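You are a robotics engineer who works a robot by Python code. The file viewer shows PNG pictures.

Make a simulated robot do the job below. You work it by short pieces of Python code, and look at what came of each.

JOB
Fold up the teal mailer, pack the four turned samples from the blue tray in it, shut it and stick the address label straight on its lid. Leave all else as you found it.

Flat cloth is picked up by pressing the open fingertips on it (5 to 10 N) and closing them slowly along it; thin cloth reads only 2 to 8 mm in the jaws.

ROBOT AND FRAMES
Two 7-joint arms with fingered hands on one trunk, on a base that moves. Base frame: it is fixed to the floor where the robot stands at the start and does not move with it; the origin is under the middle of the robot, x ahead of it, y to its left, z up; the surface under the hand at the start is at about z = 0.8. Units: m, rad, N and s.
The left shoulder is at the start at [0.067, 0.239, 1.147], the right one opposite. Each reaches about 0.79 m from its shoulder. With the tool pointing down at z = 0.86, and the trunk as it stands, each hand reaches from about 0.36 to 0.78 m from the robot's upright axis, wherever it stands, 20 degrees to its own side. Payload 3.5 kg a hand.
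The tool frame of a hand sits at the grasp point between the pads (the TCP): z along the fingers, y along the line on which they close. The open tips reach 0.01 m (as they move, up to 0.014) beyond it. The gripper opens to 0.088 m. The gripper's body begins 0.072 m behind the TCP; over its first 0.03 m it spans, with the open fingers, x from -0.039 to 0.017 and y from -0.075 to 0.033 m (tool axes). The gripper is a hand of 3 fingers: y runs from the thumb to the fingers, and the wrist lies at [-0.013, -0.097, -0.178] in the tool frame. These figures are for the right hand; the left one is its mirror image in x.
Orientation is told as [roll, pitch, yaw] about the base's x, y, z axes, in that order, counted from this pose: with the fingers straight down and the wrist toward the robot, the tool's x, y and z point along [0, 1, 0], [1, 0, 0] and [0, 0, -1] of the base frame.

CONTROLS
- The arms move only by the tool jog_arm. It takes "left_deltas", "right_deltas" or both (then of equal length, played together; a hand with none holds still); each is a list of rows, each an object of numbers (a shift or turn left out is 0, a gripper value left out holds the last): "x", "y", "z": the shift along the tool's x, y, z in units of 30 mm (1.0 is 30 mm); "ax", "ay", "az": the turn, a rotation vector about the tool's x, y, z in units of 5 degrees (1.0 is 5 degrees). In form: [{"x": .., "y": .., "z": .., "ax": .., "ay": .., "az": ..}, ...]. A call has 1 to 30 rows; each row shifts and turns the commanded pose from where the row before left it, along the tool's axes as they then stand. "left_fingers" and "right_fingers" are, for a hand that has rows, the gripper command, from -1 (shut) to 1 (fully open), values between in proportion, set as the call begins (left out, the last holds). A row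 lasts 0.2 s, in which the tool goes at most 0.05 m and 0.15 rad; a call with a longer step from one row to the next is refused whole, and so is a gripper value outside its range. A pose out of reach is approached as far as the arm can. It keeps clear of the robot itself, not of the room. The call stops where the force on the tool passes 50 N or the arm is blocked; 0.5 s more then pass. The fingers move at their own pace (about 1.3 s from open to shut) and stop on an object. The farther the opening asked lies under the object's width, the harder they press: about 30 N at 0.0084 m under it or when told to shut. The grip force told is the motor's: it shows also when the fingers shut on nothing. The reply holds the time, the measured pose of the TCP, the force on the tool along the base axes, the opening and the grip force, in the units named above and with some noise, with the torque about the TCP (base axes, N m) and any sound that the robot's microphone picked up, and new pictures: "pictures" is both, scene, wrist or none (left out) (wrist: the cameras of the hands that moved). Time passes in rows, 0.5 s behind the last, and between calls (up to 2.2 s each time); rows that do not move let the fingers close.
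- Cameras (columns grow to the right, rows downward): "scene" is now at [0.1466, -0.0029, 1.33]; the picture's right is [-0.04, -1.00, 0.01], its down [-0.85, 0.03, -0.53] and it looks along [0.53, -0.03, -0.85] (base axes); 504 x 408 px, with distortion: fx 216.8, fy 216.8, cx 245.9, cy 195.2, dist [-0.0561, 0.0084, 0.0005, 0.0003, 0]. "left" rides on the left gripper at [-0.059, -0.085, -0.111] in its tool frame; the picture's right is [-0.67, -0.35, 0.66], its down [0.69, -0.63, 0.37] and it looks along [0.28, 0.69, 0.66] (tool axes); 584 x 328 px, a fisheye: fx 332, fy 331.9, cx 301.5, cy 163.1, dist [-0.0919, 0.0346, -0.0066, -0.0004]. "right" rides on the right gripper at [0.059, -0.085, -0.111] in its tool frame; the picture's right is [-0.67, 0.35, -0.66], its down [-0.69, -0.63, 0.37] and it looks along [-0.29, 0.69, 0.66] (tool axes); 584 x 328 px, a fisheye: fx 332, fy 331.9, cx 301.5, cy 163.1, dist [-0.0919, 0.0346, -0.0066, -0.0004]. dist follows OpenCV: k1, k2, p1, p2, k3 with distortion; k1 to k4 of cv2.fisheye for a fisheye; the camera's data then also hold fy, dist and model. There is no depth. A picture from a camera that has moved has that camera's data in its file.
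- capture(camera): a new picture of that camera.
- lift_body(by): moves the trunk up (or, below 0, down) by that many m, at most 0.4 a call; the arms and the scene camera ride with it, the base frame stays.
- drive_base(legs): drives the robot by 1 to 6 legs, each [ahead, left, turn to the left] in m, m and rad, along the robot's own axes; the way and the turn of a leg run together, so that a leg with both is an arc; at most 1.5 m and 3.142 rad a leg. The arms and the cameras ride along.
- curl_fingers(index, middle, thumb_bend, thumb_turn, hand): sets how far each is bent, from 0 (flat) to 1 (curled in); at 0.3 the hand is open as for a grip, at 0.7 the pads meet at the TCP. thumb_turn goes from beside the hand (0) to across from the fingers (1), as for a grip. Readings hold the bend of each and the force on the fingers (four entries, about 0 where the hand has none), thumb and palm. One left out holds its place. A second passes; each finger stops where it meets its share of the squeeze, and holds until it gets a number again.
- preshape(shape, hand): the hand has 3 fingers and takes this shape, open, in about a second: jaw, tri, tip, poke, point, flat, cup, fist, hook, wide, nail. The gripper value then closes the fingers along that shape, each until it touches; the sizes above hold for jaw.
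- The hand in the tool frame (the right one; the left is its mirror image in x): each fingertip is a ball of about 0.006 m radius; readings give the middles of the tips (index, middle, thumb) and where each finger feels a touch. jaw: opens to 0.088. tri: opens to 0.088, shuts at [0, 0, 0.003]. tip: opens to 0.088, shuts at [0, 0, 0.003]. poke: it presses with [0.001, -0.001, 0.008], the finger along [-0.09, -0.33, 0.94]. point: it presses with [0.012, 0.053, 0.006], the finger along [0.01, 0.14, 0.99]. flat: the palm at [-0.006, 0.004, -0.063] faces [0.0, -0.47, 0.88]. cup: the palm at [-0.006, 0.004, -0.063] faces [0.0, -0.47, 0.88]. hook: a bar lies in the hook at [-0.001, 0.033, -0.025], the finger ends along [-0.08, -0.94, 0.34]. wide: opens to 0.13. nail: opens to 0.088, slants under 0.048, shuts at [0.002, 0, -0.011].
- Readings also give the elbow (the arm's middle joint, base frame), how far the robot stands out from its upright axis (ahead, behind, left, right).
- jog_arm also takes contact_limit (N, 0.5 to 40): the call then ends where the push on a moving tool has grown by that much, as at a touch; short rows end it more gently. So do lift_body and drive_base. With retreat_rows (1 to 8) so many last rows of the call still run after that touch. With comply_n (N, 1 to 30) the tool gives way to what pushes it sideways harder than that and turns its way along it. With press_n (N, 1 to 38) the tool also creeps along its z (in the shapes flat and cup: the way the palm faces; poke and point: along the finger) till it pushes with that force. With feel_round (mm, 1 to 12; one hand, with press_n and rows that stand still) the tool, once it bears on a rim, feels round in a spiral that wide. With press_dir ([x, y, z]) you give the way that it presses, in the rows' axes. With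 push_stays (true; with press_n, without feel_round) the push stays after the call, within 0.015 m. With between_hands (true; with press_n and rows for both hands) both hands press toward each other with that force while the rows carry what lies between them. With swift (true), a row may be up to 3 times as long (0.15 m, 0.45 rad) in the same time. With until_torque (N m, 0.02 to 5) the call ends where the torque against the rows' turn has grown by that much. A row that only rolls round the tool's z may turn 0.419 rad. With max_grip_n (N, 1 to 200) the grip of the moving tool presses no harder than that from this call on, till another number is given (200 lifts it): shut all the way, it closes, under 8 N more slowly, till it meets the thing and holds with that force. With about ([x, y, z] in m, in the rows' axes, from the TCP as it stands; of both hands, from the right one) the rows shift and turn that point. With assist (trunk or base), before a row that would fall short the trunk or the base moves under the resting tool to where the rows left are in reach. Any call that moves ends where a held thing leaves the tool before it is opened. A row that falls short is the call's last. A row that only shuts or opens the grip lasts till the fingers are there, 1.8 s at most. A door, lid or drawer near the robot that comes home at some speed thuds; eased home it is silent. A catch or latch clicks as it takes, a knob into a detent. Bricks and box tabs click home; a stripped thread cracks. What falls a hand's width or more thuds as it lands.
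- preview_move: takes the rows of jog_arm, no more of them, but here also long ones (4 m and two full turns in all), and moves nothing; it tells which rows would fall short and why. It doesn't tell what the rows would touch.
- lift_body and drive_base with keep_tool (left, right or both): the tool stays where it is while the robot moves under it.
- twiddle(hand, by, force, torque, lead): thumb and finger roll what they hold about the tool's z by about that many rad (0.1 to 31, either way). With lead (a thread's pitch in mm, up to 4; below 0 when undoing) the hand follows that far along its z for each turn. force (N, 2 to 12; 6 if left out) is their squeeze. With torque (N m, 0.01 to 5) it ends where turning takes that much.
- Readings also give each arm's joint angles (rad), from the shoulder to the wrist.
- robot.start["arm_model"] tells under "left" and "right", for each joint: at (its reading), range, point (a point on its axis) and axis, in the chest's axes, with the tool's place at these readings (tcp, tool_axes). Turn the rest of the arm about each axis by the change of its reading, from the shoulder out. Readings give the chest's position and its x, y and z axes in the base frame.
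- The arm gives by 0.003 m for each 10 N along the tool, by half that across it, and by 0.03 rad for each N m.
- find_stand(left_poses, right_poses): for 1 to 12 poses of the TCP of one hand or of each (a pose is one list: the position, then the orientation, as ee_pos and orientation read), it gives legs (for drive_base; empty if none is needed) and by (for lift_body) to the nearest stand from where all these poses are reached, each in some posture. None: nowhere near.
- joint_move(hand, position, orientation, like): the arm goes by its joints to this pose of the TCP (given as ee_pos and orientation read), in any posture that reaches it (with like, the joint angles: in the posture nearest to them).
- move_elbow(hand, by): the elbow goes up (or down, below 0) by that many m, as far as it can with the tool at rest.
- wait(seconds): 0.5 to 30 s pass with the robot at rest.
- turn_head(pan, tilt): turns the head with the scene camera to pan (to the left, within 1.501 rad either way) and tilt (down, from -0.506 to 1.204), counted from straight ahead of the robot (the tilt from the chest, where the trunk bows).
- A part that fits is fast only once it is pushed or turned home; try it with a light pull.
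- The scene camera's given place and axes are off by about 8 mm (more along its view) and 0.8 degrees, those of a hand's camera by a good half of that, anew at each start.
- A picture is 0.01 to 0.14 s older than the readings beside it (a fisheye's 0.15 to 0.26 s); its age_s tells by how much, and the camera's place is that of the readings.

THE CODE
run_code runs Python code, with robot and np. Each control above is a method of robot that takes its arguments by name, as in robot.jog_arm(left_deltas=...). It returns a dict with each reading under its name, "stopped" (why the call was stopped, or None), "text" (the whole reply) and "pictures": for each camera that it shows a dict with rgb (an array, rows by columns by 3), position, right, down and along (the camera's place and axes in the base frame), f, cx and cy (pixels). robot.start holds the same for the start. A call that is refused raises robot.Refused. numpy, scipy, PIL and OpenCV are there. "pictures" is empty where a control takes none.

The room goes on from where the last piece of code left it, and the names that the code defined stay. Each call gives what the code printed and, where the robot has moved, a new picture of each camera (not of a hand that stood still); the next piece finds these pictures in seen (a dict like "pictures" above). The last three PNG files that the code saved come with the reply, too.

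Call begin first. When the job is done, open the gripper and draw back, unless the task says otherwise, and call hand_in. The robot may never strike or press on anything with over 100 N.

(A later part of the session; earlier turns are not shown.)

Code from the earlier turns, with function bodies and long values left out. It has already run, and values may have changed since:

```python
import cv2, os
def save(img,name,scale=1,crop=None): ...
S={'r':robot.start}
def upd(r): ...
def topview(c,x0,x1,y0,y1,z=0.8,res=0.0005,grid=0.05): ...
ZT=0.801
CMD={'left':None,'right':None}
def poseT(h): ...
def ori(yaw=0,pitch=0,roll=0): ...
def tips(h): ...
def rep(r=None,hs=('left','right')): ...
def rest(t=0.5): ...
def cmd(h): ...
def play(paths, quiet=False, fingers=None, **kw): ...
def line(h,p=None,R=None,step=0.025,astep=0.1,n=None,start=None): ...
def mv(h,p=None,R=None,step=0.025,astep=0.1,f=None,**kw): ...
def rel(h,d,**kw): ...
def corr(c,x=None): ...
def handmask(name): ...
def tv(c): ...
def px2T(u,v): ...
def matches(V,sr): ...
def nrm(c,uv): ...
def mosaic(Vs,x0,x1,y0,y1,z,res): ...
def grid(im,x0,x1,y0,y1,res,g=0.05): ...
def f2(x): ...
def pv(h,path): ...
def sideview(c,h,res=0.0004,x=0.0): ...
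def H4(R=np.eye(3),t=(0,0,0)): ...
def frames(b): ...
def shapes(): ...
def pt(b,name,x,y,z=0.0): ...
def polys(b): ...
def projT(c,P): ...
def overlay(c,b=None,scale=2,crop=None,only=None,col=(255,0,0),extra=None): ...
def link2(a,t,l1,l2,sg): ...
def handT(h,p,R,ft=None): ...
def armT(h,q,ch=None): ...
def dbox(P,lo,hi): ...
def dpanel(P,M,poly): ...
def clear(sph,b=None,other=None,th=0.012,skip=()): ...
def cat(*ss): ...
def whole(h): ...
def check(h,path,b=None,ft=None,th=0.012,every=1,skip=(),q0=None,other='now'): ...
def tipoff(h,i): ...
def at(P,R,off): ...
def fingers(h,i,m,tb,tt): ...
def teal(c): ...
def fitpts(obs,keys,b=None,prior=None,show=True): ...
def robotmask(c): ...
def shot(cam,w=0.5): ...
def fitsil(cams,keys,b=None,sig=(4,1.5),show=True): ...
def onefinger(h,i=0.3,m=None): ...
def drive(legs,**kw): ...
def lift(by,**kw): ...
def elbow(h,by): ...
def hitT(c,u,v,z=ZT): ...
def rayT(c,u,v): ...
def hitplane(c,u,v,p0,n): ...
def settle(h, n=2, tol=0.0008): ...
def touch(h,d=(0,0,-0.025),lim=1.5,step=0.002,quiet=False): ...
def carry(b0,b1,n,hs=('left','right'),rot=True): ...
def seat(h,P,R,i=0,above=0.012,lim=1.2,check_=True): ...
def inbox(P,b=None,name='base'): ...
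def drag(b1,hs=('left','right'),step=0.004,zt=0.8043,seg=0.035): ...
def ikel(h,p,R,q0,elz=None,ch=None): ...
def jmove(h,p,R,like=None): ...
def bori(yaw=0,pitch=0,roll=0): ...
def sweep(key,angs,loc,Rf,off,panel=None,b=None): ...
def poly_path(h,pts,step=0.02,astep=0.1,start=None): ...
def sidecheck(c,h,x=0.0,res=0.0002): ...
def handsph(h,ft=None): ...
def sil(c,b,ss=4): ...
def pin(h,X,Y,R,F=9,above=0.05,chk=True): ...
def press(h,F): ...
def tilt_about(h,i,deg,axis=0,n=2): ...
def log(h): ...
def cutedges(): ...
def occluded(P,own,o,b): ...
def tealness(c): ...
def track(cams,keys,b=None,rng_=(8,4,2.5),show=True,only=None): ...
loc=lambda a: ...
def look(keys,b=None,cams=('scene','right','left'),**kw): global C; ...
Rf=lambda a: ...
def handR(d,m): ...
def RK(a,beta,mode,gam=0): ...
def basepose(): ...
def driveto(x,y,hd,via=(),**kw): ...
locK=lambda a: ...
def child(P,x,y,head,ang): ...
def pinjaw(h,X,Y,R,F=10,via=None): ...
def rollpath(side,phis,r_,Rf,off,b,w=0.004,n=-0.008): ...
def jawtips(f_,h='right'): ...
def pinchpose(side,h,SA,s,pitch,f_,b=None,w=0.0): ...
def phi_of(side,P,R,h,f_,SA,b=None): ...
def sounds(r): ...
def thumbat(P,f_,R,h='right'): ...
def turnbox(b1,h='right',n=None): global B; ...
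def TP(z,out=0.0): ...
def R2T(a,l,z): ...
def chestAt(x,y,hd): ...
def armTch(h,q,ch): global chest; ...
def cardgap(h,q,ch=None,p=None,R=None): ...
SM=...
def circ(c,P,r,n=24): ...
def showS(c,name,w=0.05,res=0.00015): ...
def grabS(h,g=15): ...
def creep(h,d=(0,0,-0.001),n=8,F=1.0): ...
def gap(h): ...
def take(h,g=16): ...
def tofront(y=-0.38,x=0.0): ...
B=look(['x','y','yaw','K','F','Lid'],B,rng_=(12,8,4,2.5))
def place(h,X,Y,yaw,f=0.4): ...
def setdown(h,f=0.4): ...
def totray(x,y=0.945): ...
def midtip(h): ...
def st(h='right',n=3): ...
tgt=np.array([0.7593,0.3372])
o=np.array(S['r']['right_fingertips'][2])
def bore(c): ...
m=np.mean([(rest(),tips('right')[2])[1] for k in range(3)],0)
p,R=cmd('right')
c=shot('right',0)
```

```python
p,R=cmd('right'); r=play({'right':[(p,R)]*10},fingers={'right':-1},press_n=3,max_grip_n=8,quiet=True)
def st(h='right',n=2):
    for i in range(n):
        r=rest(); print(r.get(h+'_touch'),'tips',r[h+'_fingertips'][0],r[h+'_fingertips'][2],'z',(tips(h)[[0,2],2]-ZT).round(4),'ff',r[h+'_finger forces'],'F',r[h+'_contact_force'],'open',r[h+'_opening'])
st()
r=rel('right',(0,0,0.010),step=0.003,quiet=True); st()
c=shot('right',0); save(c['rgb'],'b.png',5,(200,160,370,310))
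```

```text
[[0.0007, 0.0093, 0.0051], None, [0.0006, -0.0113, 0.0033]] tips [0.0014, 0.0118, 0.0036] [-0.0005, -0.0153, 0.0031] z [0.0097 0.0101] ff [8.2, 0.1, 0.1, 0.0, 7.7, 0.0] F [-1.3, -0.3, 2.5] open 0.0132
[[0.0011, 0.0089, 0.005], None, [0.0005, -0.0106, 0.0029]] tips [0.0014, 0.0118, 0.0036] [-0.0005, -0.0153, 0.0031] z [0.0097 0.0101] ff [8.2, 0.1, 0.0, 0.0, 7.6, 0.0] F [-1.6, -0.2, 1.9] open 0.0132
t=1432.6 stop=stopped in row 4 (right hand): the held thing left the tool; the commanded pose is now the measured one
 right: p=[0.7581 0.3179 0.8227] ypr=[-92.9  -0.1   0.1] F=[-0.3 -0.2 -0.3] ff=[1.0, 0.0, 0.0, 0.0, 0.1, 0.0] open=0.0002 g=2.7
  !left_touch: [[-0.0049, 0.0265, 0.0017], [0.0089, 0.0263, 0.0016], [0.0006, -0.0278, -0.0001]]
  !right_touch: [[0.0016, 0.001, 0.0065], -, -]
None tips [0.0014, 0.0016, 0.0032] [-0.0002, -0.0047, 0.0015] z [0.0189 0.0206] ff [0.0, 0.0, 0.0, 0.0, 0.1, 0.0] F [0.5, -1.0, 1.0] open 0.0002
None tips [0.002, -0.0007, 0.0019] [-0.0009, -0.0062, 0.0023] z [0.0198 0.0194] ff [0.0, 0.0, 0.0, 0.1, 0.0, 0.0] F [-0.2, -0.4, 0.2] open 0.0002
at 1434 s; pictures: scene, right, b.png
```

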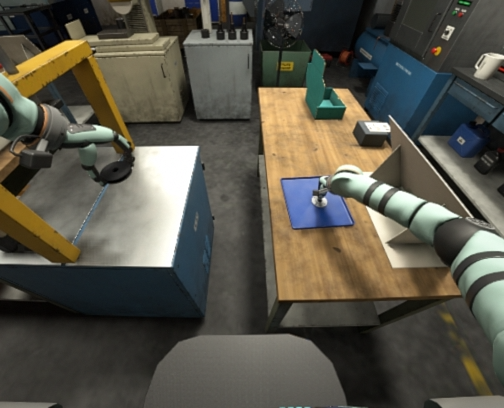

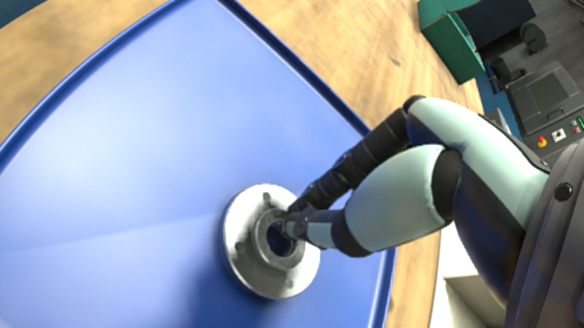

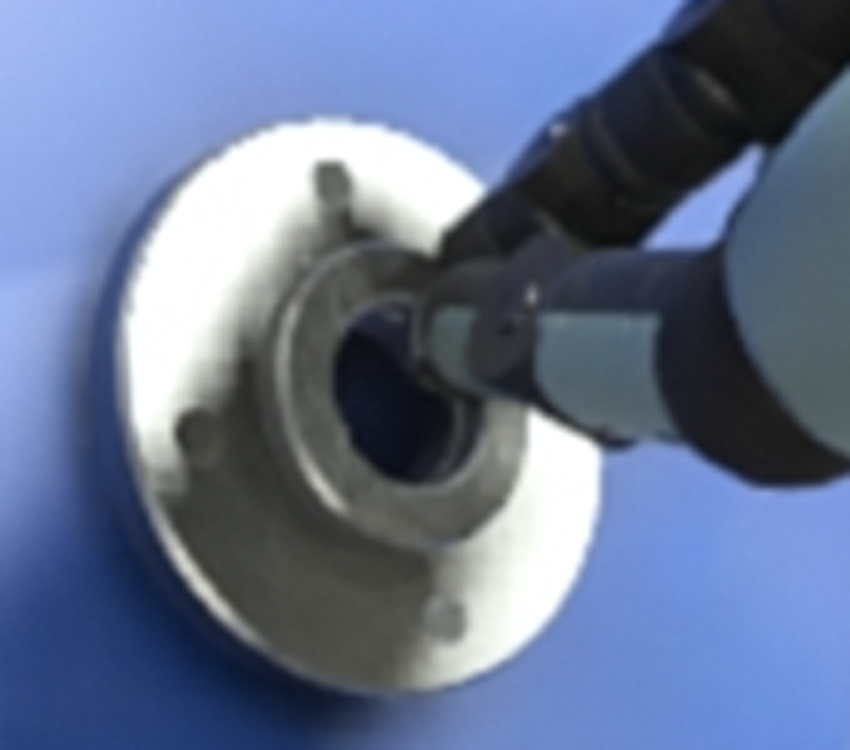

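```python
mv('right',(0.75,0.335,ZT+0.05),ori(-93,0,0),step=0.008,quiet=True)
upd(robot.preshape(shape='nail',hand='right')); CMD['right']=None
ims=[]
for f_ in (0.8,0.55,0.4,0.25,0.1,-0.3,-0.6):
    p,R=cmd('right'); play({'right':[(p,R)]*3},fingers={'right':f_},max_grip_n=20,quiet=True); c=shot('right')
    r=S['r']; print(f_,r['right_opening'],r['right_fingertips'][0],r['right_fingertips'][2],r['right_bend'])
    ims.append(cv2.resize(c['rgb'][120:328,220:400],None,fx=2,fy=2,interpolation=cv2.INTER_CUBIC))
save(np.vstack([np.hstack(ims[:4]),np.hstack(ims[4:]+[ims[0]*0])]),'a.png')
```

```text
0.8 0.078 [-0.0008, 0.0461, 0.0031] [0.0, -0.0461, 0.0023] [0.33, 0.93, 0.34, 0.98]
0.55 0.0678 [-0.0003, 0.0398, 0.0011] [0.0003, -0.0406, -0.0004] [0.4, 0.93, 0.38, 1.0]
0.4 0.0606 [0.0007, 0.0365, -0.0029] [-0.0011, -0.0378, -0.0025] [0.45, 0.93, 0.38, 1.0]
0.25 0.0554 [-0.0004, 0.0341, -0.0063] [-0.0003, -0.0343, -0.0067] [0.49, 0.93, 0.38, 1.0]
0.1 0.0483 [0.0, 0.0302, -0.0106] [0.0006, -0.0302, -0.0117] [0.54, 0.93, 0.38, 1.0]
-0.3 0.0306 [0.0006, 0.023, -0.0101] [0.0007, -0.0212, -0.0117] [0.65, 0.93, 0.47, 1.0]
-0.6 0.0177 [0.0024, 0.0143, -0.011] [0.0022, -0.0154, -0.0124] [0.72, 0.93, 0.5, 1.0]
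at 1449 s; pictures: scene, right, a.png
```

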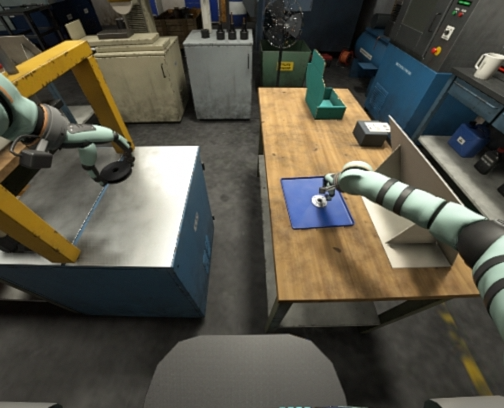

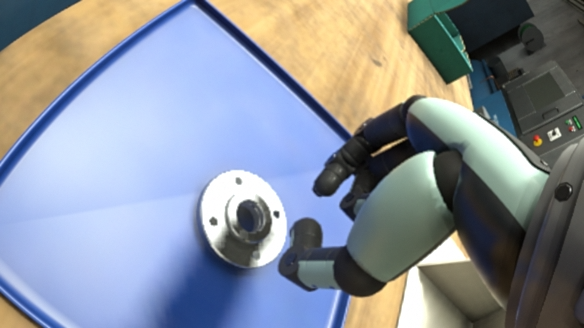

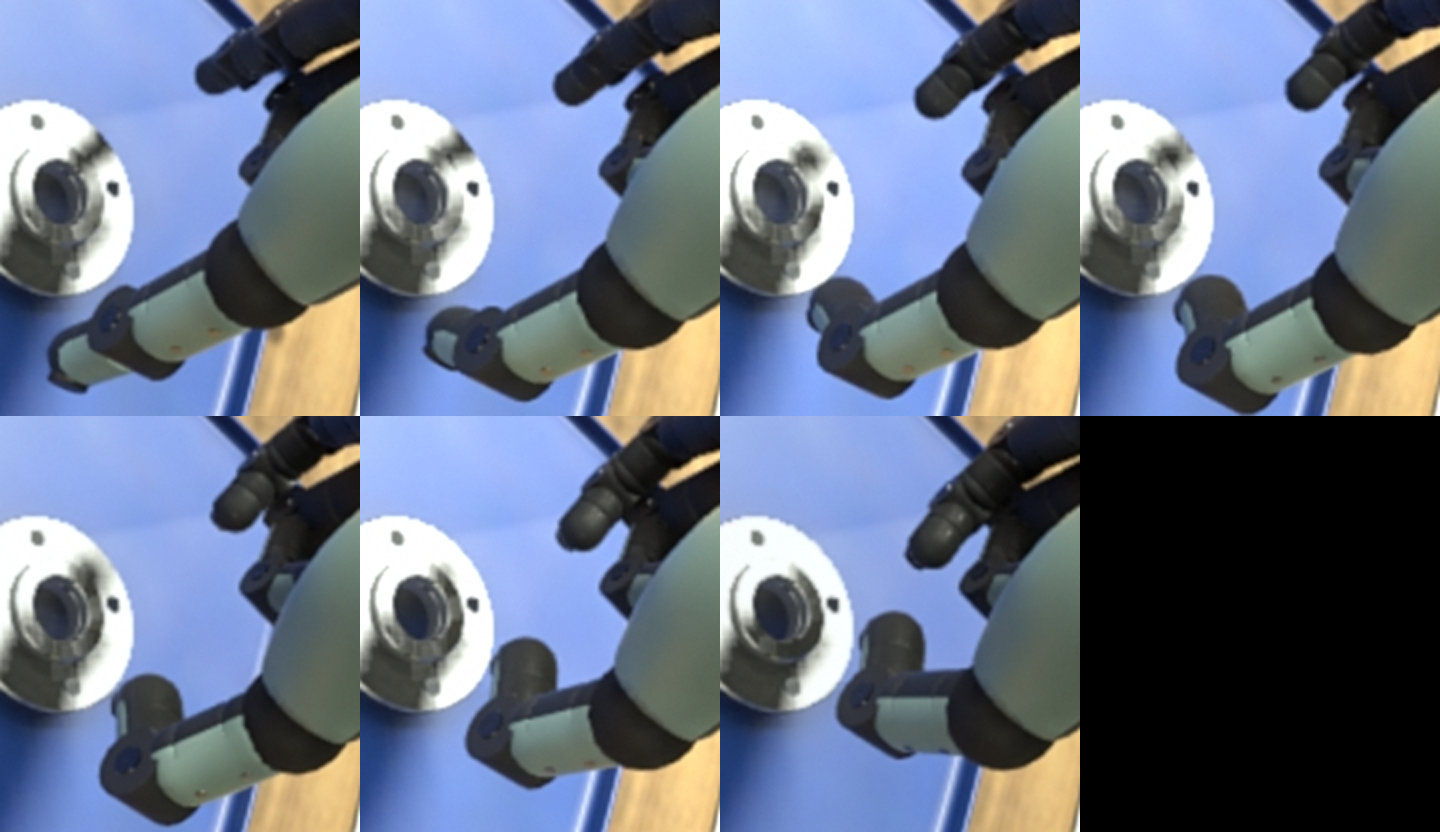

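```python
p,R=cmd('right'); play({'right':[(p,R)]*4},fingers={'right':0.30},max_grip_n=20,quiet=True)
mv('right',(0.760,0.338,ZT+0.020),ori(-93,0,0),step=0.005,quiet=True)
SM['flange']=[0.760,0.338,0.0100,0.057]
c=shot('right'); save(showS(c,'flange'),'a.png'); rep(hs=('right',)); print(tips('right').round(4),S['r']['right_fingertips'])
```

```text
t=1452.4 stop=None
 right: p=[0.7592 0.3386 0.8208] ypr=[-92.9  -0.1   0.1] F=[-0.3  0.4  0. ] ff=[0.0, 0.0, 0.0, 0.1, 0.0, 0.1] open=0.057 g=0.0
  !left_touch: [[-0.0047, 0.0255, 0.0014], [0.0088, 0.0258, 0.002], [0.0002, -0.0281, -0.0005]]
[[0.7581 0.3039 0.825 ]
 [0.751  0.3423 0.8605]
 [0.7615 0.3733 0.8265]] [[0.0006, 0.0347, -0.0041], [-0.0084, -0.0032, -0.0397], [0.0005, -0.0348, -0.0058]]
at 1452 s; pictures: scene, right, a.png
```

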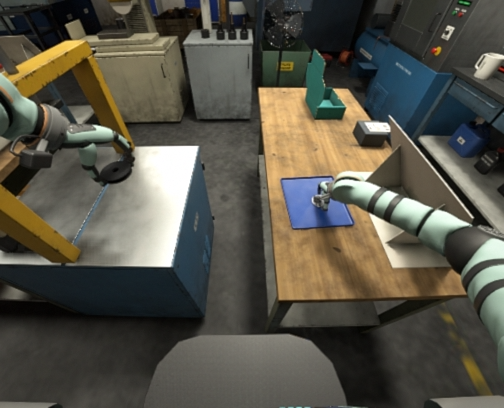

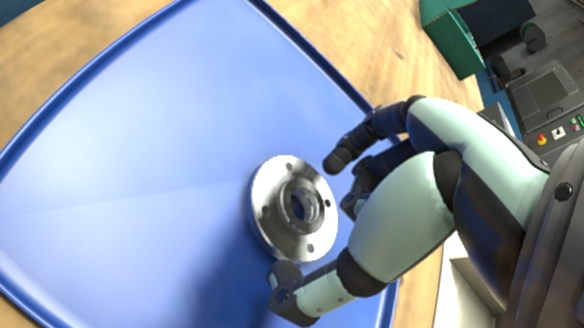

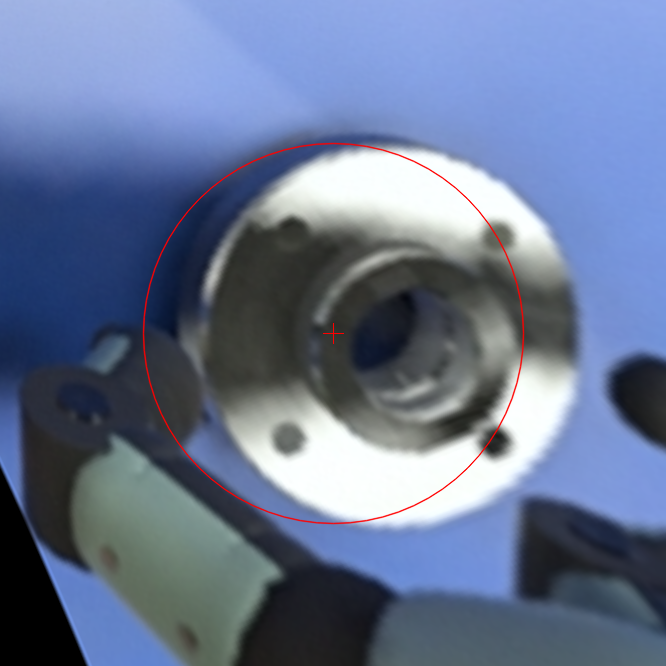

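```python
mv('right',(0.7585,0.3285,ZT+0.013),ori(-93,-0.5,0),step=0.003,quiet=True); rest(); print(midtip('right').round(4))
p,R=cmd('right'); r=play({'right':[(p,R)]*12},press_n=5,quiet=True); st()
c=shot('right',0); save(c['rgb'],'b.png',4,(220,110,400,328))
```

```text
[0.7589 0.3288 0.8184]
[None, None, [-0.0038, -0.0336, 0.002]] tips [0.0006, 0.0347, -0.0041] [0.0005, -0.0348, -0.0058] z [0.0087 0.0102] ff [0.2, 0.0, 0.1, 0.0, 6.3, 0.1] F [0.4, -1.2, 6.0] open 0.0571
[None, None, [-0.0027, -0.0336, 0.0026]] tips [0.0006, 0.0347, -0.0041] [0.0005, -0.0348, -0.0058] z [0.0086 0.0101] ff [0.2, 0.1, 0.0, 0.1, 5.1, 0.0] F [0.2, -1.6, 5.6] open 0.057
at 1458 s; pictures: scene, right, b.png
```

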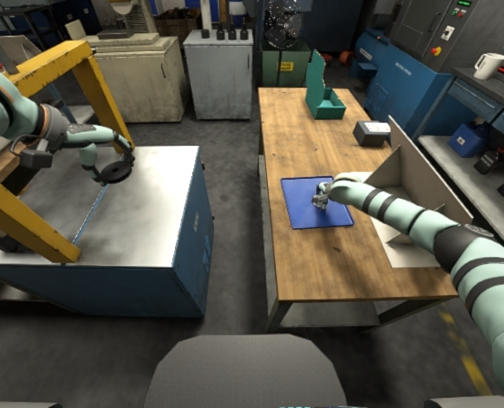

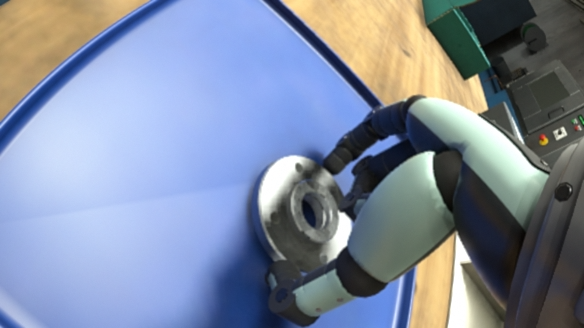

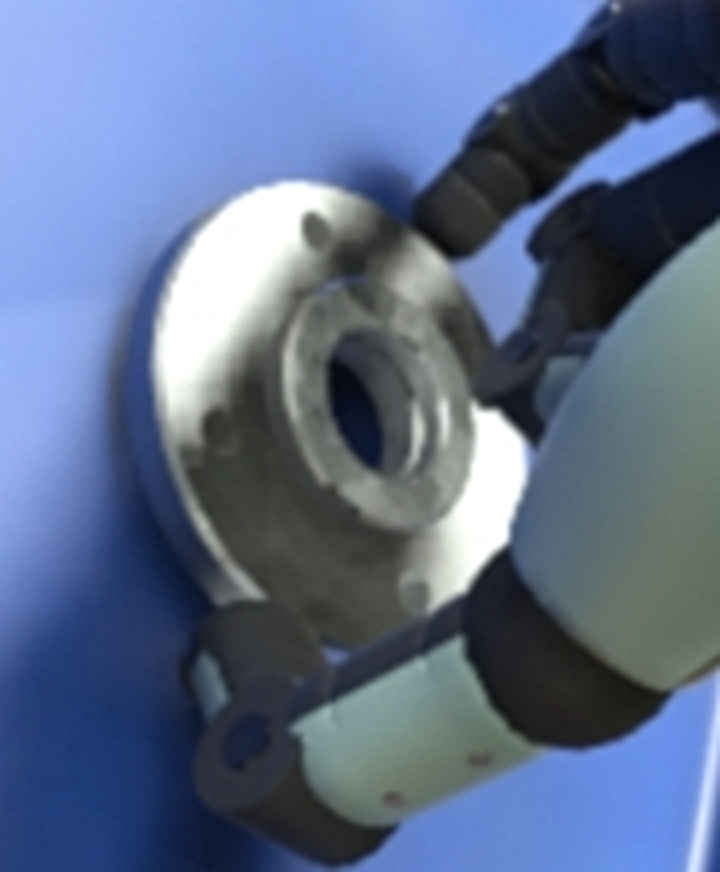

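```python
for i in range(3):
    ff=S['r']['right_finger forces']
    if ff[0]<1.2: tilt_about('right',2,0.6); print(S['r']['right_finger forces'],S['r']['right_touch'])
st(n=1)
p,R=cmd('right'); r=play({'right':[(p,R)]*8},fingers={'right':-1},press_n=5,max_grip_n=6,quiet=True); st()
c=shot('right',0); save(c['rgb'],'a.png',4,(220,110,400,328))
for i in range(4):
    r=rel('right',(0,0,0.002),quiet=True); st(n=1)
    if S['r']['right_opening']<0.048: break
c=shot('right',0); save(c['rgb'],'b.png',4,(220,110,400,328))
```

```text
[1.3, 0.0, 0.0, 0.0, 5.0, 0.0] [[0.0025, 0.0357, 0.0005], None, [-0.0028, -0.0334, 0.0014]]
[[0.0034, 0.0349, 0.0015], None, [-0.0047, -0.0338, 0.0022]] tips [-0.0001, 0.0354, -0.0053] [0.0005, -0.0348, -0.0058] z [0.01   0.0107] ff [0.6, 0.0, 0.0, 0.0, 5.7, 0.0] F [-1.0, -0.4, 6.1] open 0.0571
[[-0.0007, 0.0291, -0.0069], None, [0.0002, -0.0292, -0.0073]] tips [-0.0001, 0.0321, -0.0091] [0.0001, -0.0336, -0.0091] z [0.0124 0.0122] ff [6.5, 0.0, 0.1, 0.1, 5.1, 0.0] F [0.2, -1.6, 4.7] open 0.051
[[-0.0003, 0.0292, -0.0078], None, [0.0005, -0.0292, -0.0071]] tips [-0.0001, 0.0321, -0.0091] [0.0001, -0.0336, -0.0091] z [0.0124 0.0122] ff [6.5, 0.0, 0.1, 0.1, 5.2, 0.1] F [0.5, 0.0, 4.7] open 0.051
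[[-0.0008, 0.0282, -0.0048], None, [-0.0004, -0.0285, -0.0053]] tips [-0.0005, 0.0306, -0.0092] [0.0005, -0.0323, -0.0089] z [0.013  0.0125] ff [5.1, 0.0, 0.0, 0.0, 3.5, 0.0] F [-0.2, -0.9, 3.7] open 0.0509
[[-0.0013, 0.0278, -0.0036], None, [-0.0012, -0.0279, -0.004]] tips [0.0003, 0.0299, -0.0092] [0.0005, -0.0323, -0.0089] z [0.0146 0.0143] ff [4.0, 0.0, 0.1, 0.0, 3.7, 0.1] F [-0.1, -0.8, 1.3] open 0.0509
[[-0.0017, 0.0291, -0.0027], None, [-0.003, -0.0293, -0.0025]] tips [0.0003, 0.0299, -0.0092] [0.0005, -0.0323, -0.0089] z [0.0146 0.0143] ff [4.4, 0.0, 0.1, 0.0, 4.5, 0.1] F [-0.8, 0.2, -1.5] open 0.0509
[[-0.0018, 0.029, -0.0033], None, [-0.0033, -0.029, -0.0025]] tips [0.0003, 0.0299, -0.0092] [0.0005, -0.0323, -0.0089] z [0.0159 0.0156] ff [4.3, 0.0, 0.1, 0.1, 4.4, 0.1] F [0.1, -0.1, -0.9] open 0.0509
at 1466 s; pictures: scene, right, a.png, b.png
```

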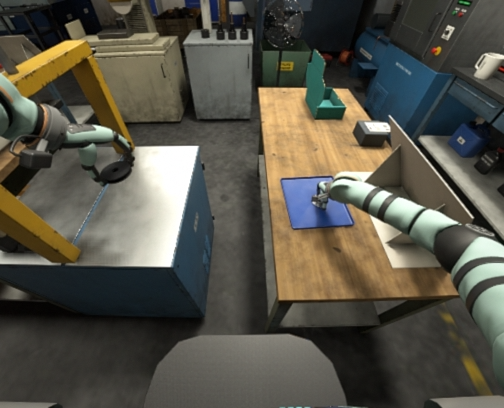

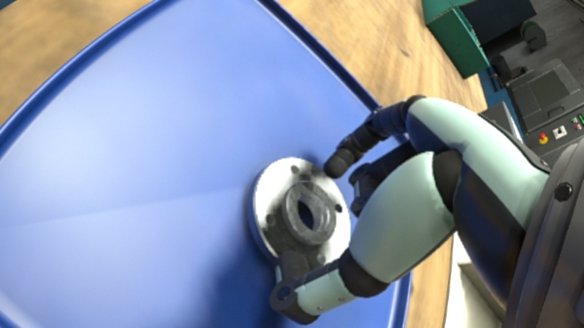

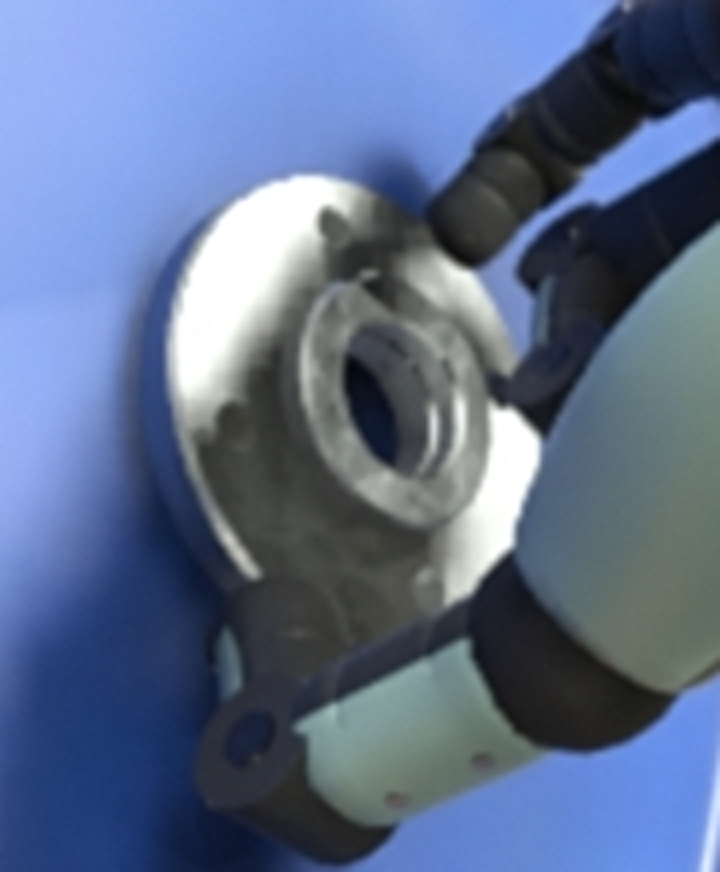

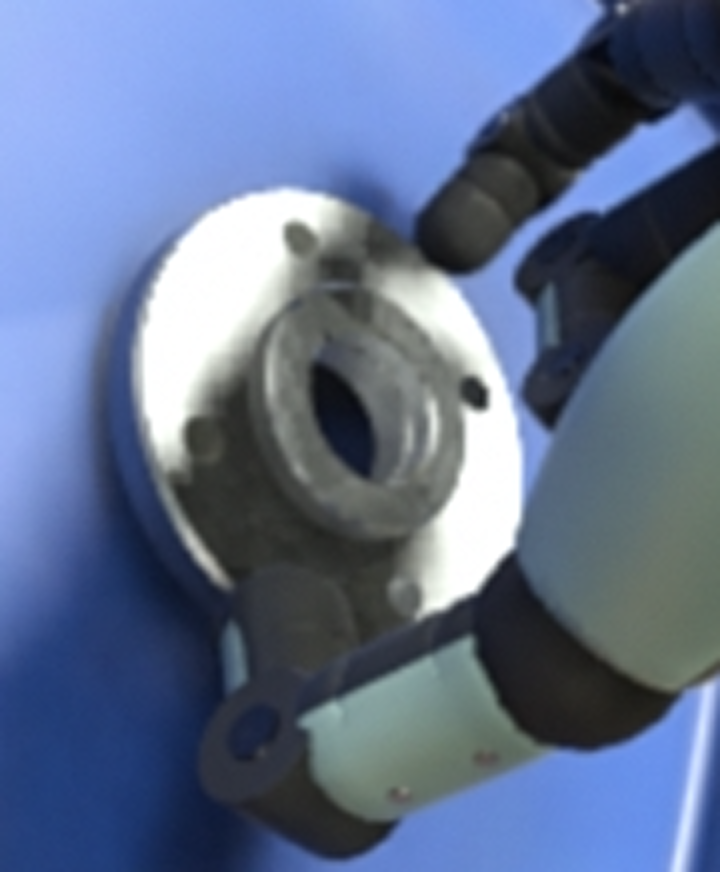

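```python
r=rest(2); print(r['right_contact_force'])
for i in range(3):
    r=rel('right',(0,0,0.002),quiet=True); st(n=1)
    if S['r']['right_opening']<0.048: break
c=shot('right',0); save(c['rgb'],'b.png',4,(220,110,400,328))
```

```text
[-0.2, 0.0, -1.1]
t=1468.9 stop=stopped in row 1 (right hand): the held thing left the tool; the commanded pose is now the measured one
 right: p=[0.7603 0.3296 0.8108] ypr=[-93.2   0.   -0.1] F=[ 0.8  0.2 -0.4] ff=[0.0, 0.0, 0.0, 0.0, 0.0, 0.1] open=0.0328 g=0.1
  !left_touch: [[-0.0045, 0.0262, 0.0014], [0.0096, 0.025, 0.0017], [-0.0002, -0.0291, 0.0002]]
None tips [0.0032, 0.0109, -0.0102] [0.0016, -0.0178, -0.0126] z [0.02   0.0224] ff [0.1, 0.1, 0.0, 0.1, 0.1, 0.1] F [-0.4, -0.9, -0.1] open 0.0171
at 1470 s; pictures: scene, right, b.png
```

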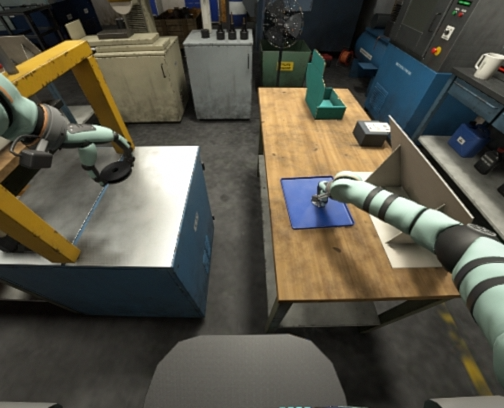

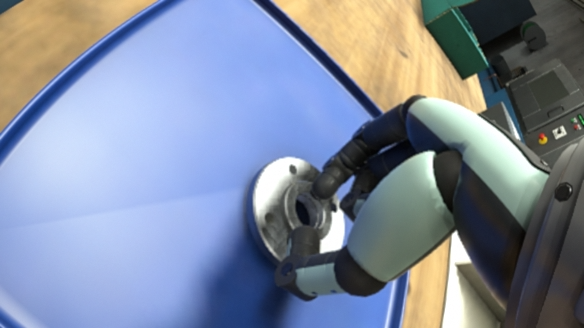

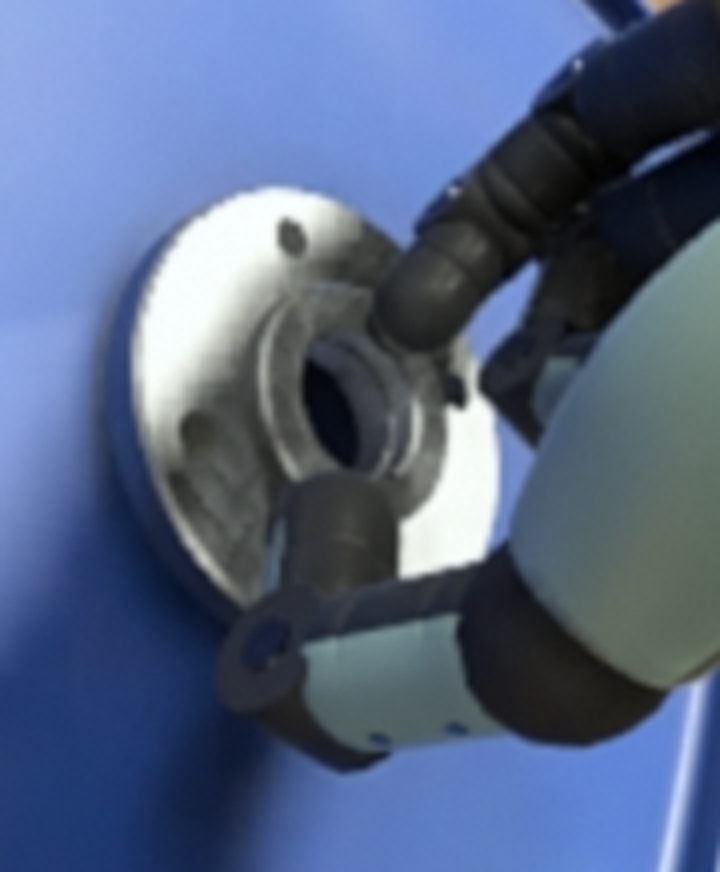

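```python
mv('right',(0.759,0.345,ZT+0.02),ori(-93,-2,0),step=0.004,quiet=True)
p,R=cmd('right'); play({'right':[(p,R)]*4},fingers={'right':-0.47},max_grip_n=20,quiet=True)
SM['flange']=[0.760,0.329,0.014,0.018]
c=shot('right'); save(bore(c),'a.png'); rep(hs=('right',)); print(tips('right').round(4),S['r']['right_fingertips'])
```

```text
t=1473.5 stop=None
 right: p=[0.7569 0.3437 0.8217] ypr=[-93.3  -2.1  -0.1] F=[ 0.3 -0.1  0.1] ff=[0.0, 0.0, 0.0, 0.0, 0.0, 0.0] open=0.0239 g=0.1
  !left_touch: [[-0.0053, 0.026, 0.0003], [0.0083, 0.0258, 0.0017], [-0.0014, -0.0291, -0.0002]]
[[0.7577 0.3258 0.8333]
 [0.75   0.3482 0.8611]
 [0.7599 0.3618 0.8311]] [[0.0018, 0.0183, -0.011], [-0.0072, -0.0027, -0.0395], [0.002, -0.0179, -0.0101]]
at 1474 s; pictures: scene, right, a.png
```

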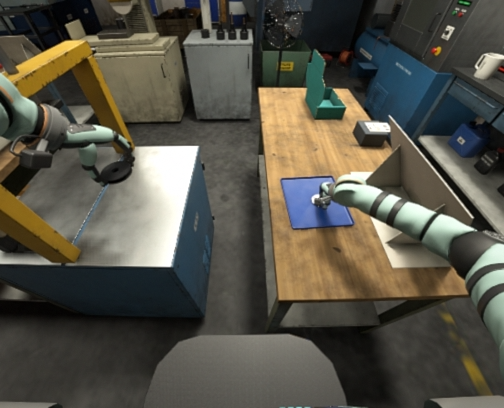

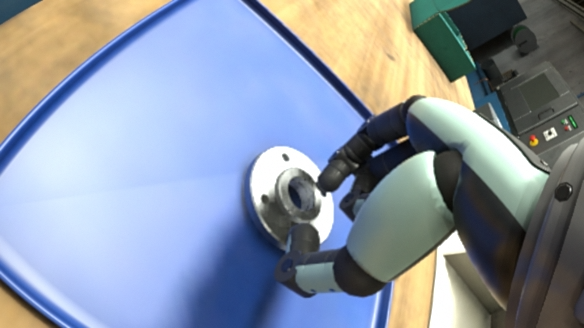

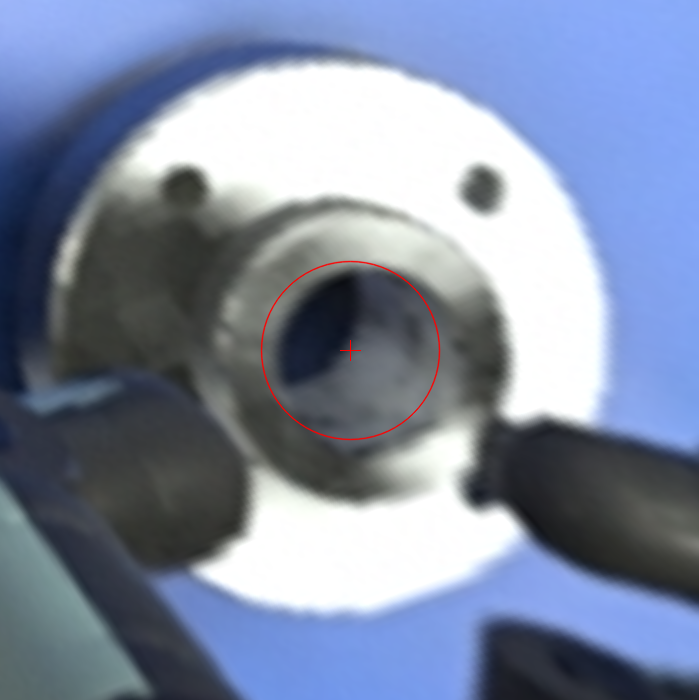

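```python
tgt=np.array([0.7585,0.3290])
e=tgt-tips('right')[0][:2]; rel('right',(e[0],e[1],-0.008),step=0.003,quiet=True)
m=np.mean([(rest(),tips('right'))[1] for k in range(2)],0); print(m.round(4)); e=tgt-m[0][:2]
rel('right',(0.7*e[0],0.7*e[1],-0.004),step=0.002,quiet=True)
p,R=cmd('right'); r=play({'right':[(p,R)]*14},press_n=4,quiet=True); st(); print(tips('right').round(4))
c=shot('right',0); save(c['rgb'],'b.png',4,(220,110,400,328))
```

```text
[[0.7589 0.3288 0.8276]
 [0.7512 0.3512 0.8554]
 [0.7611 0.3649 0.8254]]
[[0.0007, 0.0301, -0.0093], None, None] tips [0.0005, 0.0181, -0.0102] [0.002, -0.0179, -0.0101] z [0.0155 0.0139] ff [4.6, 0.1, 0.1, 0.0, 0.0, 0.0] F [0.0, -0.2, 5.0] open 0.0229
[[0.0011, 0.0304, -0.0086], None, None] tips [0.0005, 0.0181, -0.0102] [0.002, -0.0179, -0.0101] z [0.0155 0.0139] ff [4.7, 0.0, 0.1, 0.1, 0.0, 0.0] F [-0.3, -0.9, 5.1] open 0.0231
[[0.7584 0.3277 0.8165]
 [0.752  0.3501 0.845 ]
 [0.7618 0.3635 0.8149]]
at 1481 s; pictures: scene, right, b.png
```

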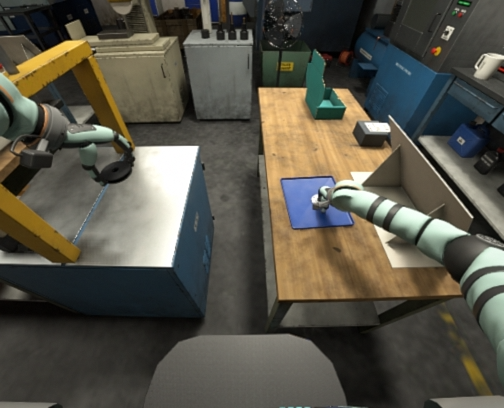

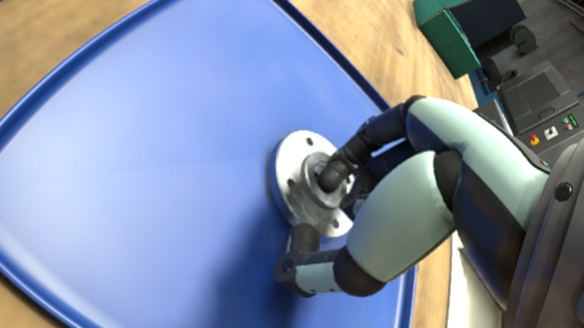

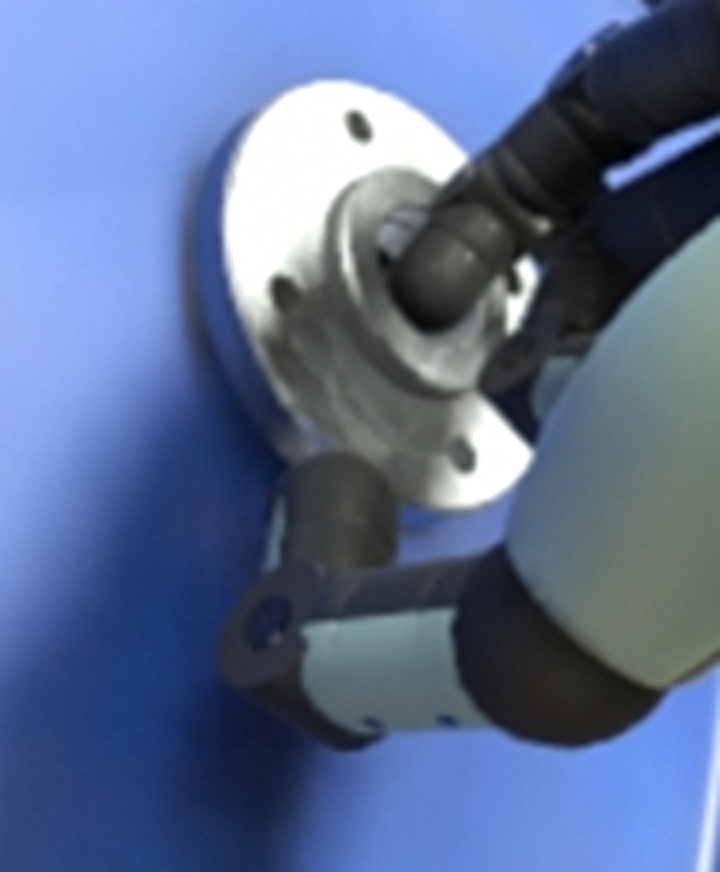

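```python
mv('right',(0.759,0.343,ZT+0.020),ori(-93,0,0),step=0.004,quiet=True)
p,R=cmd('right'); play({'right':[(p,R)]*4},fingers={'right':0.30},max_grip_n=20,quiet=True)
mv('right',(0.759,0.328,ZT+0.018),ori(-93,0,0),step=0.004,quiet=True)
SM['flange']=[0.759,0.328,0.0100,0.057]
c=shot('right'); save(showS(c,'flange'),'a.png'); rep(hs=('right',)); print(tips('right').round(4),S['r']['right_fingertips'])
```

```text
t=1484.7 stop=None
 right: p=[0.7598 0.3297 0.8175] ypr=[-92.9   0.1   0.1] F=[0.6 0.6 0.5] ff=[0.0, 0.0, 0.0, 0.0, 0.1, 0.1] open=0.0571 g=0.1
  !left_touch: [[-0.0041, 0.0257, 0.0011], [0.0084, 0.0261, 0.002], [-0.0003, -0.0284, -0.0001]]
[[0.7579 0.2955 0.8231]
 [0.7527 0.3327 0.857 ]
 [0.761  0.3643 0.823 ]] [[-0.0002, 0.0342, -0.0056], [-0.0072, -0.0027, -0.0395], [-0.0005, -0.0347, -0.0055]]
at 1485 s; pictures: scene, right, a.png
```

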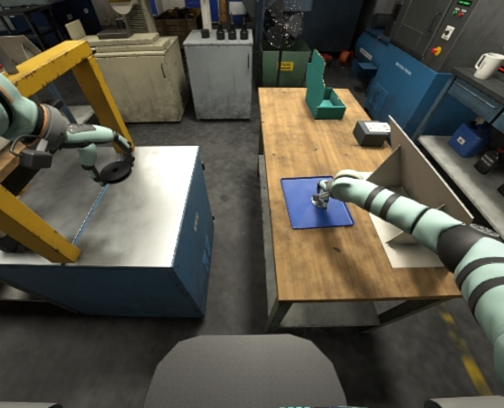

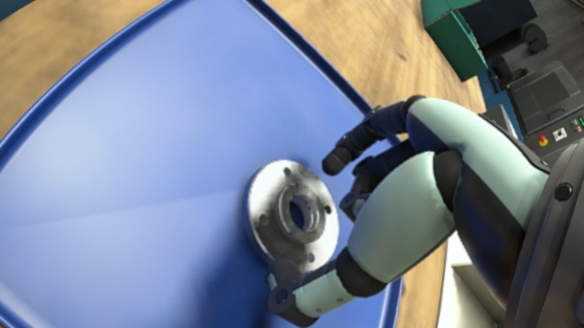

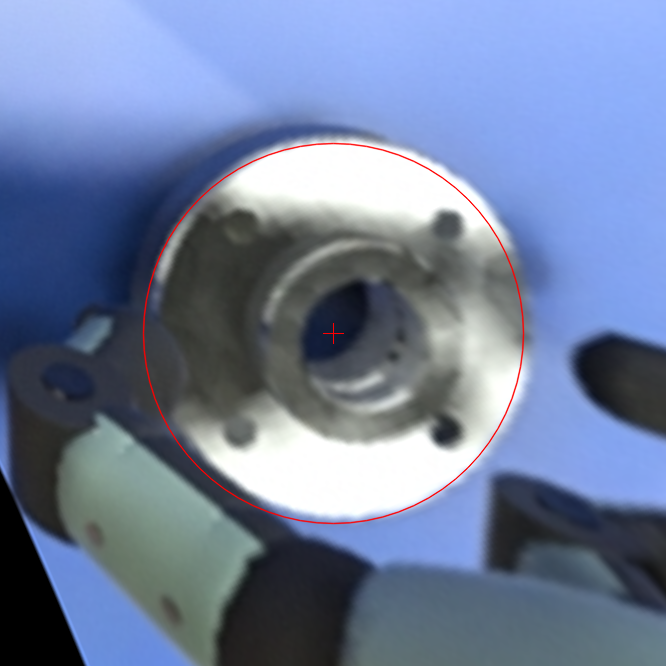

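```python
tgt=np.array([0.758,0.3264])
e=tgt-midtip('right')[:2]; rel('right',(e[0],e[1],-0.004),step=0.003,quiet=True)
m=np.mean([(rest(),midtip('right'))[1] for k in range(2)],0); print(m.round(4)); e=tgt-m[:2]
rel('right',(0.7*e[0],0.7*e[1],-0.002),step=0.002,quiet=True)
p,R=cmd('right'); r=play({'right':[(p,R)]*12},press_n=5,quiet=True); st(n=1)
p,R=cmd('right'); r=play({'right':[(p,R)]*8},fingers={'right':-1},press_n=6,max_grip_n=5,quiet=True); st(n=1)
p,R=cmd('right'); r=play({'right':[(p,R)]*8},press_n=12,quiet=True); st(n=1)
p,R=cmd('right'); r=play({'right':[(p,R)]*8},fingers={'right':-1},press_n=12,max_grip_n=18,quiet=True); st(n=1)
c=shot('right',0); save(c['rgb'],'a.png',4,(220,110,400,328))
for i in range(7):
    r=rel('right',(0,0,0.0025),quiet=True); st(n=1)
    if S['r']['right_opening']<0.044: break
c=shot('right',0); save(c['rgb'],'b.png',4,(220,110,400,328))
```

```text
[0.759  0.3255 0.818 ]
[[0.002, 0.0349, 0.0016], None, [-0.0022, -0.0323, 0.0012]] tips [0.0004, 0.0356, -0.0046] [-0.0005, -0.0347, -0.0055] z [0.009  0.0099] ff [2.0, 0.0, 0.0, 0.0, 1.6, 0.0] F [-0.5, 0.3, 3.4] open 0.0572
[[0.0003, 0.0295, -0.0074], None, [0.0009, -0.0279, -0.008]] tips [-0.0001, 0.0325, -0.0083] [0.0002, -0.0316, -0.0097] z [0.0099 0.0113] ff [6.7, 0.0, 0.0, 0.0, 7.8, 0.1] F [0.5, 2.0, 4.8] open 0.0502
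[[-0.0006, 0.0311, -0.0077], None, [-0.0009, -0.0275, -0.007]] tips [-0.0005, 0.033, -0.0085] [0.0002, -0.0316, -0.0097] z [0.0095 0.0107] ff [9.5, 0.0, 0.0, 0.0, 13.0, 0.1] F [-1.0, 1.5, 11.4] open 0.0504
[[0.0004, 0.029, -0.008], None, [0.0, -0.0284, -0.0082]] tips [-0.0002, 0.032, -0.0091] [0.0014, -0.032, -0.0103] z [0.0102 0.011 ] ff [8.8, 0.1, 0.0, 0.0, 13.0, 0.0] F [-0.8, 1.5, 11.2] open 0.049
[[-0.0006, 0.0299, -0.0081], None, [0.0011, -0.0282, -0.0076]] tips [-0.0002, 0.032, -0.0091] [0.0014, -0.032, -0.0103] z [0.0103 0.0115] ff [8.2, 0.0, 0.0, 0.0, 6.2, 0.0] F [0.0, -1.2, 7.5] open 0.0491
[[0.0003, 0.0292, -0.0085], None, [0.0013, -0.0282, -0.0066]] tips [-0.0002, 0.032, -0.0091] [0.0003, -0.0309, -0.0096] z [0.0105 0.0112] ff [5.4, 0.0, 0.0, 0.0, 4.1, 0.1] F [0.8, -1.5, 4.4] open 0.0491
[[0.0001, 0.0293, -0.0056], None, [0.0003, -0.0278, -0.005]] tips [-0.0003, 0.0304, -0.0102] [0.0003, -0.0309, -0.0096] z [0.0141 0.0137] ff [5.4, 0.1, 0.0, 0.0, 3.8, 0.0] F [-0.2, -0.7, 2.8] open 0.0494
[[-0.0004, 0.0288, -0.0035], None, [-0.0016, -0.0281, -0.0033]] tips [0.0, 0.0308, -0.0094] [-0.0004, -0.0313, -0.0105] z [0.0145 0.0158] ff [9.8, 0.0, 0.1, 0.1, 10.0, 0.1] F [-1.4, 0.4, 1.4] open 0.0501
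[[0.0002, 0.0305, -0.0027], None, [-0.0013, -0.0283, -0.0018]] tips [0.0, 0.0308, -0.0094] [0.0001, -0.0311, -0.0092] z [0.0165 0.0167] ff [14.6, 0.1, 0.0, 0.1, 14.5, 0.1] F [0.5, 0.3, -1.3] open 0.0499
[[-0.0004, 0.0298, -0.0028], None, [-0.0023, -0.0277, -0.0023]] tips [0.0, 0.0308, -0.0094] [0.0001, -0.0311, -0.0092] z [0.0187 0.0189] ff [14.6, 0.1, 0.0, 0.0, 14.4, 0.0] F [0.6, -0.8, -0.9] open 0.0499
[[0.0003, 0.0293, -0.0024], None, [-0.0025, -0.0279, -0.0022]] tips [0.0, 0.0308, -0.0094] [0.0001, -0.0311, -0.0092] z [0.0208 0.021 ] ff [14.6, 0.0, 0.1, 0.0, 14.2, 0.0] F [0.3, 0.2, -1.6] open 0.0499
at 1505 s; pictures: scene, right, a.png, b.png
```

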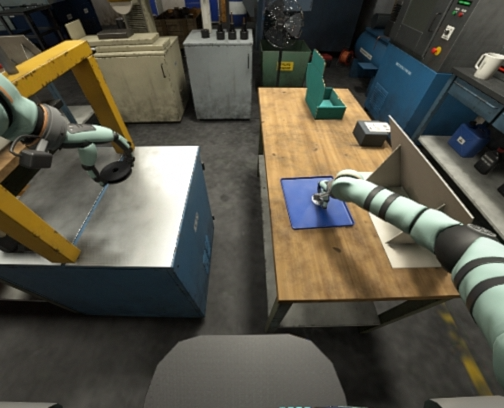

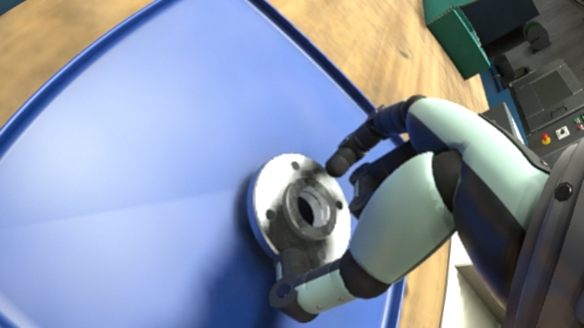

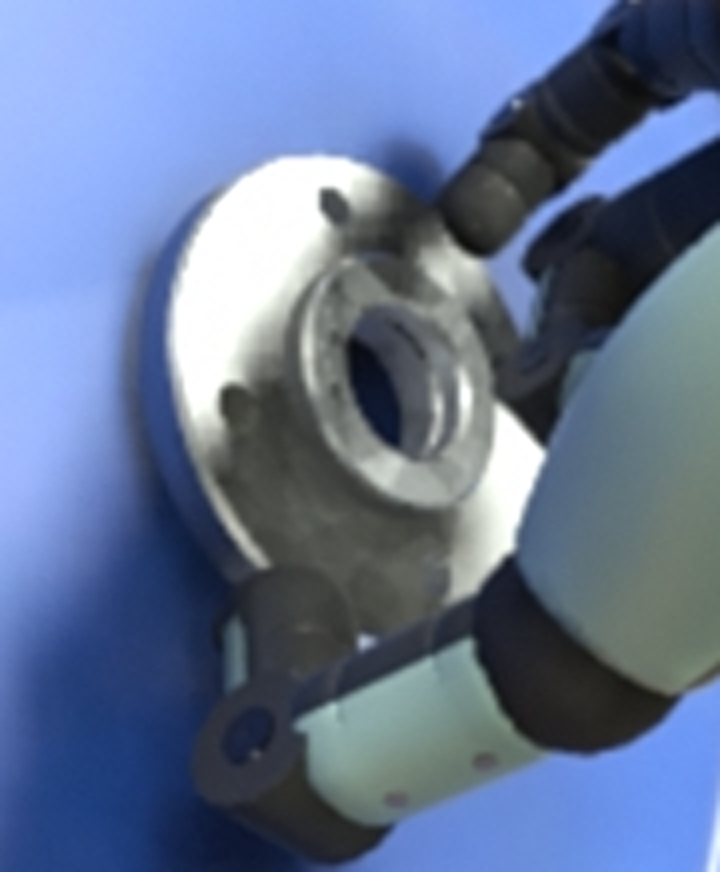

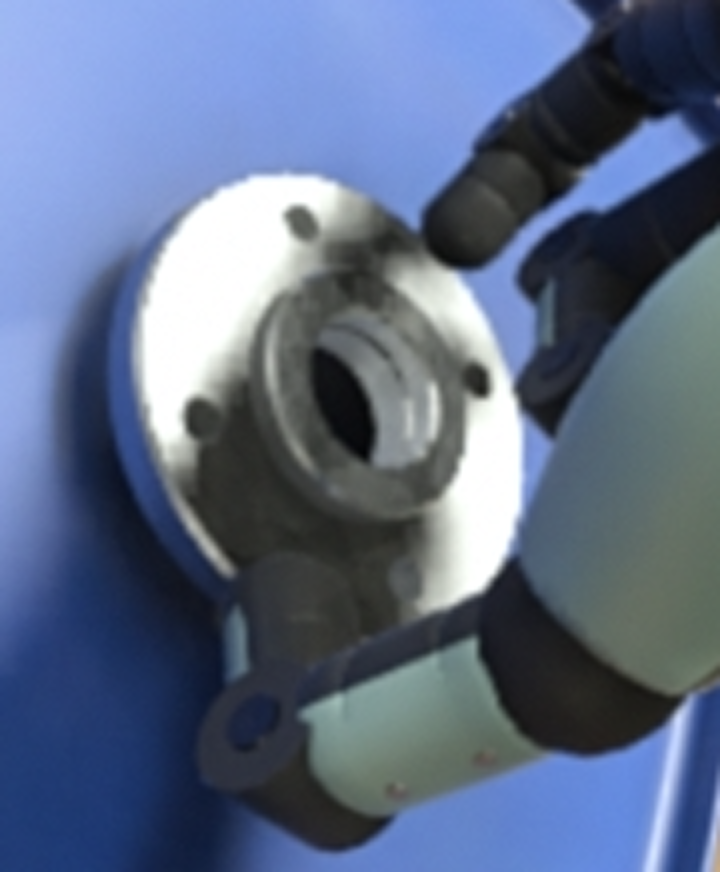

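```python
c0=shot('right',0); rest(10); c1=shot('right',0); st(n=1)
def gray(c): return cv2.cvtColor(c['rgb'],cv2.COLOR_RGB2GRAY).astype(np.float32)
def shift(c0,c1,box):
    x0,y0,x1,y1=box; return cv2.phaseCorrelate(gray(c0)[y0:y1,x0:x1],gray(c1)[y0:y1,x0:x1],cv2.createHanningWindow((x1-x0,y1-y0),cv2.CV_32F))
print(shift(c0,c1,(250,160,330,240)))
for (x,y,yaw) in ((0.86,0.56,-140),(0.88,0.56,-130),(0.88,0.58,-150),(0.89,0.57,-180)):
    pl=poly_path('left',[(np.array([x+0.12,y,1.0]),ori(yaw,0,0)),(np.array([x,y,0.87]),ori(yaw,0,0)),(np.array([x,y,ZT+0.009]),ori(yaw,0,0))])
    check('left',pl,B,every=3,th=0.06,skip=('table',)); print(pv('left',pl))
```

```text
[[-0.0015, 0.031, -0.0016], None, [-0.0013, -0.0276, -0.0033]] tips [-0.0011, 0.0317, -0.0081] [0.0004, -0.03, -0.0104] z [0.0195 0.0222] ff [16.3, 0.0, 0.0, 0.0, 15.5, 0.0] F [0.6, 0.0, -1.3] open 0.0475
((-0.07428028852422841, 0.022264864767137738), 0.9868704468011856)
left ikerr 0.0 q [ 1.05  0.05 -1.43  1.31  0.77 -1.04  1.12] {}
every row is in reach
left ikerr 0.0 q [ 1.05  0.09 -1.48  1.4   0.72 -1.17  1.42] {'tray': (59, 'middle1', 27)}
every row is in reach
left ikerr 0.0 q [ 0.98  0.14 -1.39  1.44  0.82 -1.01  0.88] {}
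every row is in reach
left ikerr 0.0 q [ 0.96  0.14 -1.24  1.27  1.38 -0.96 -0.15] {}
every row is in reach
at 1516 s; pictures: scene
```

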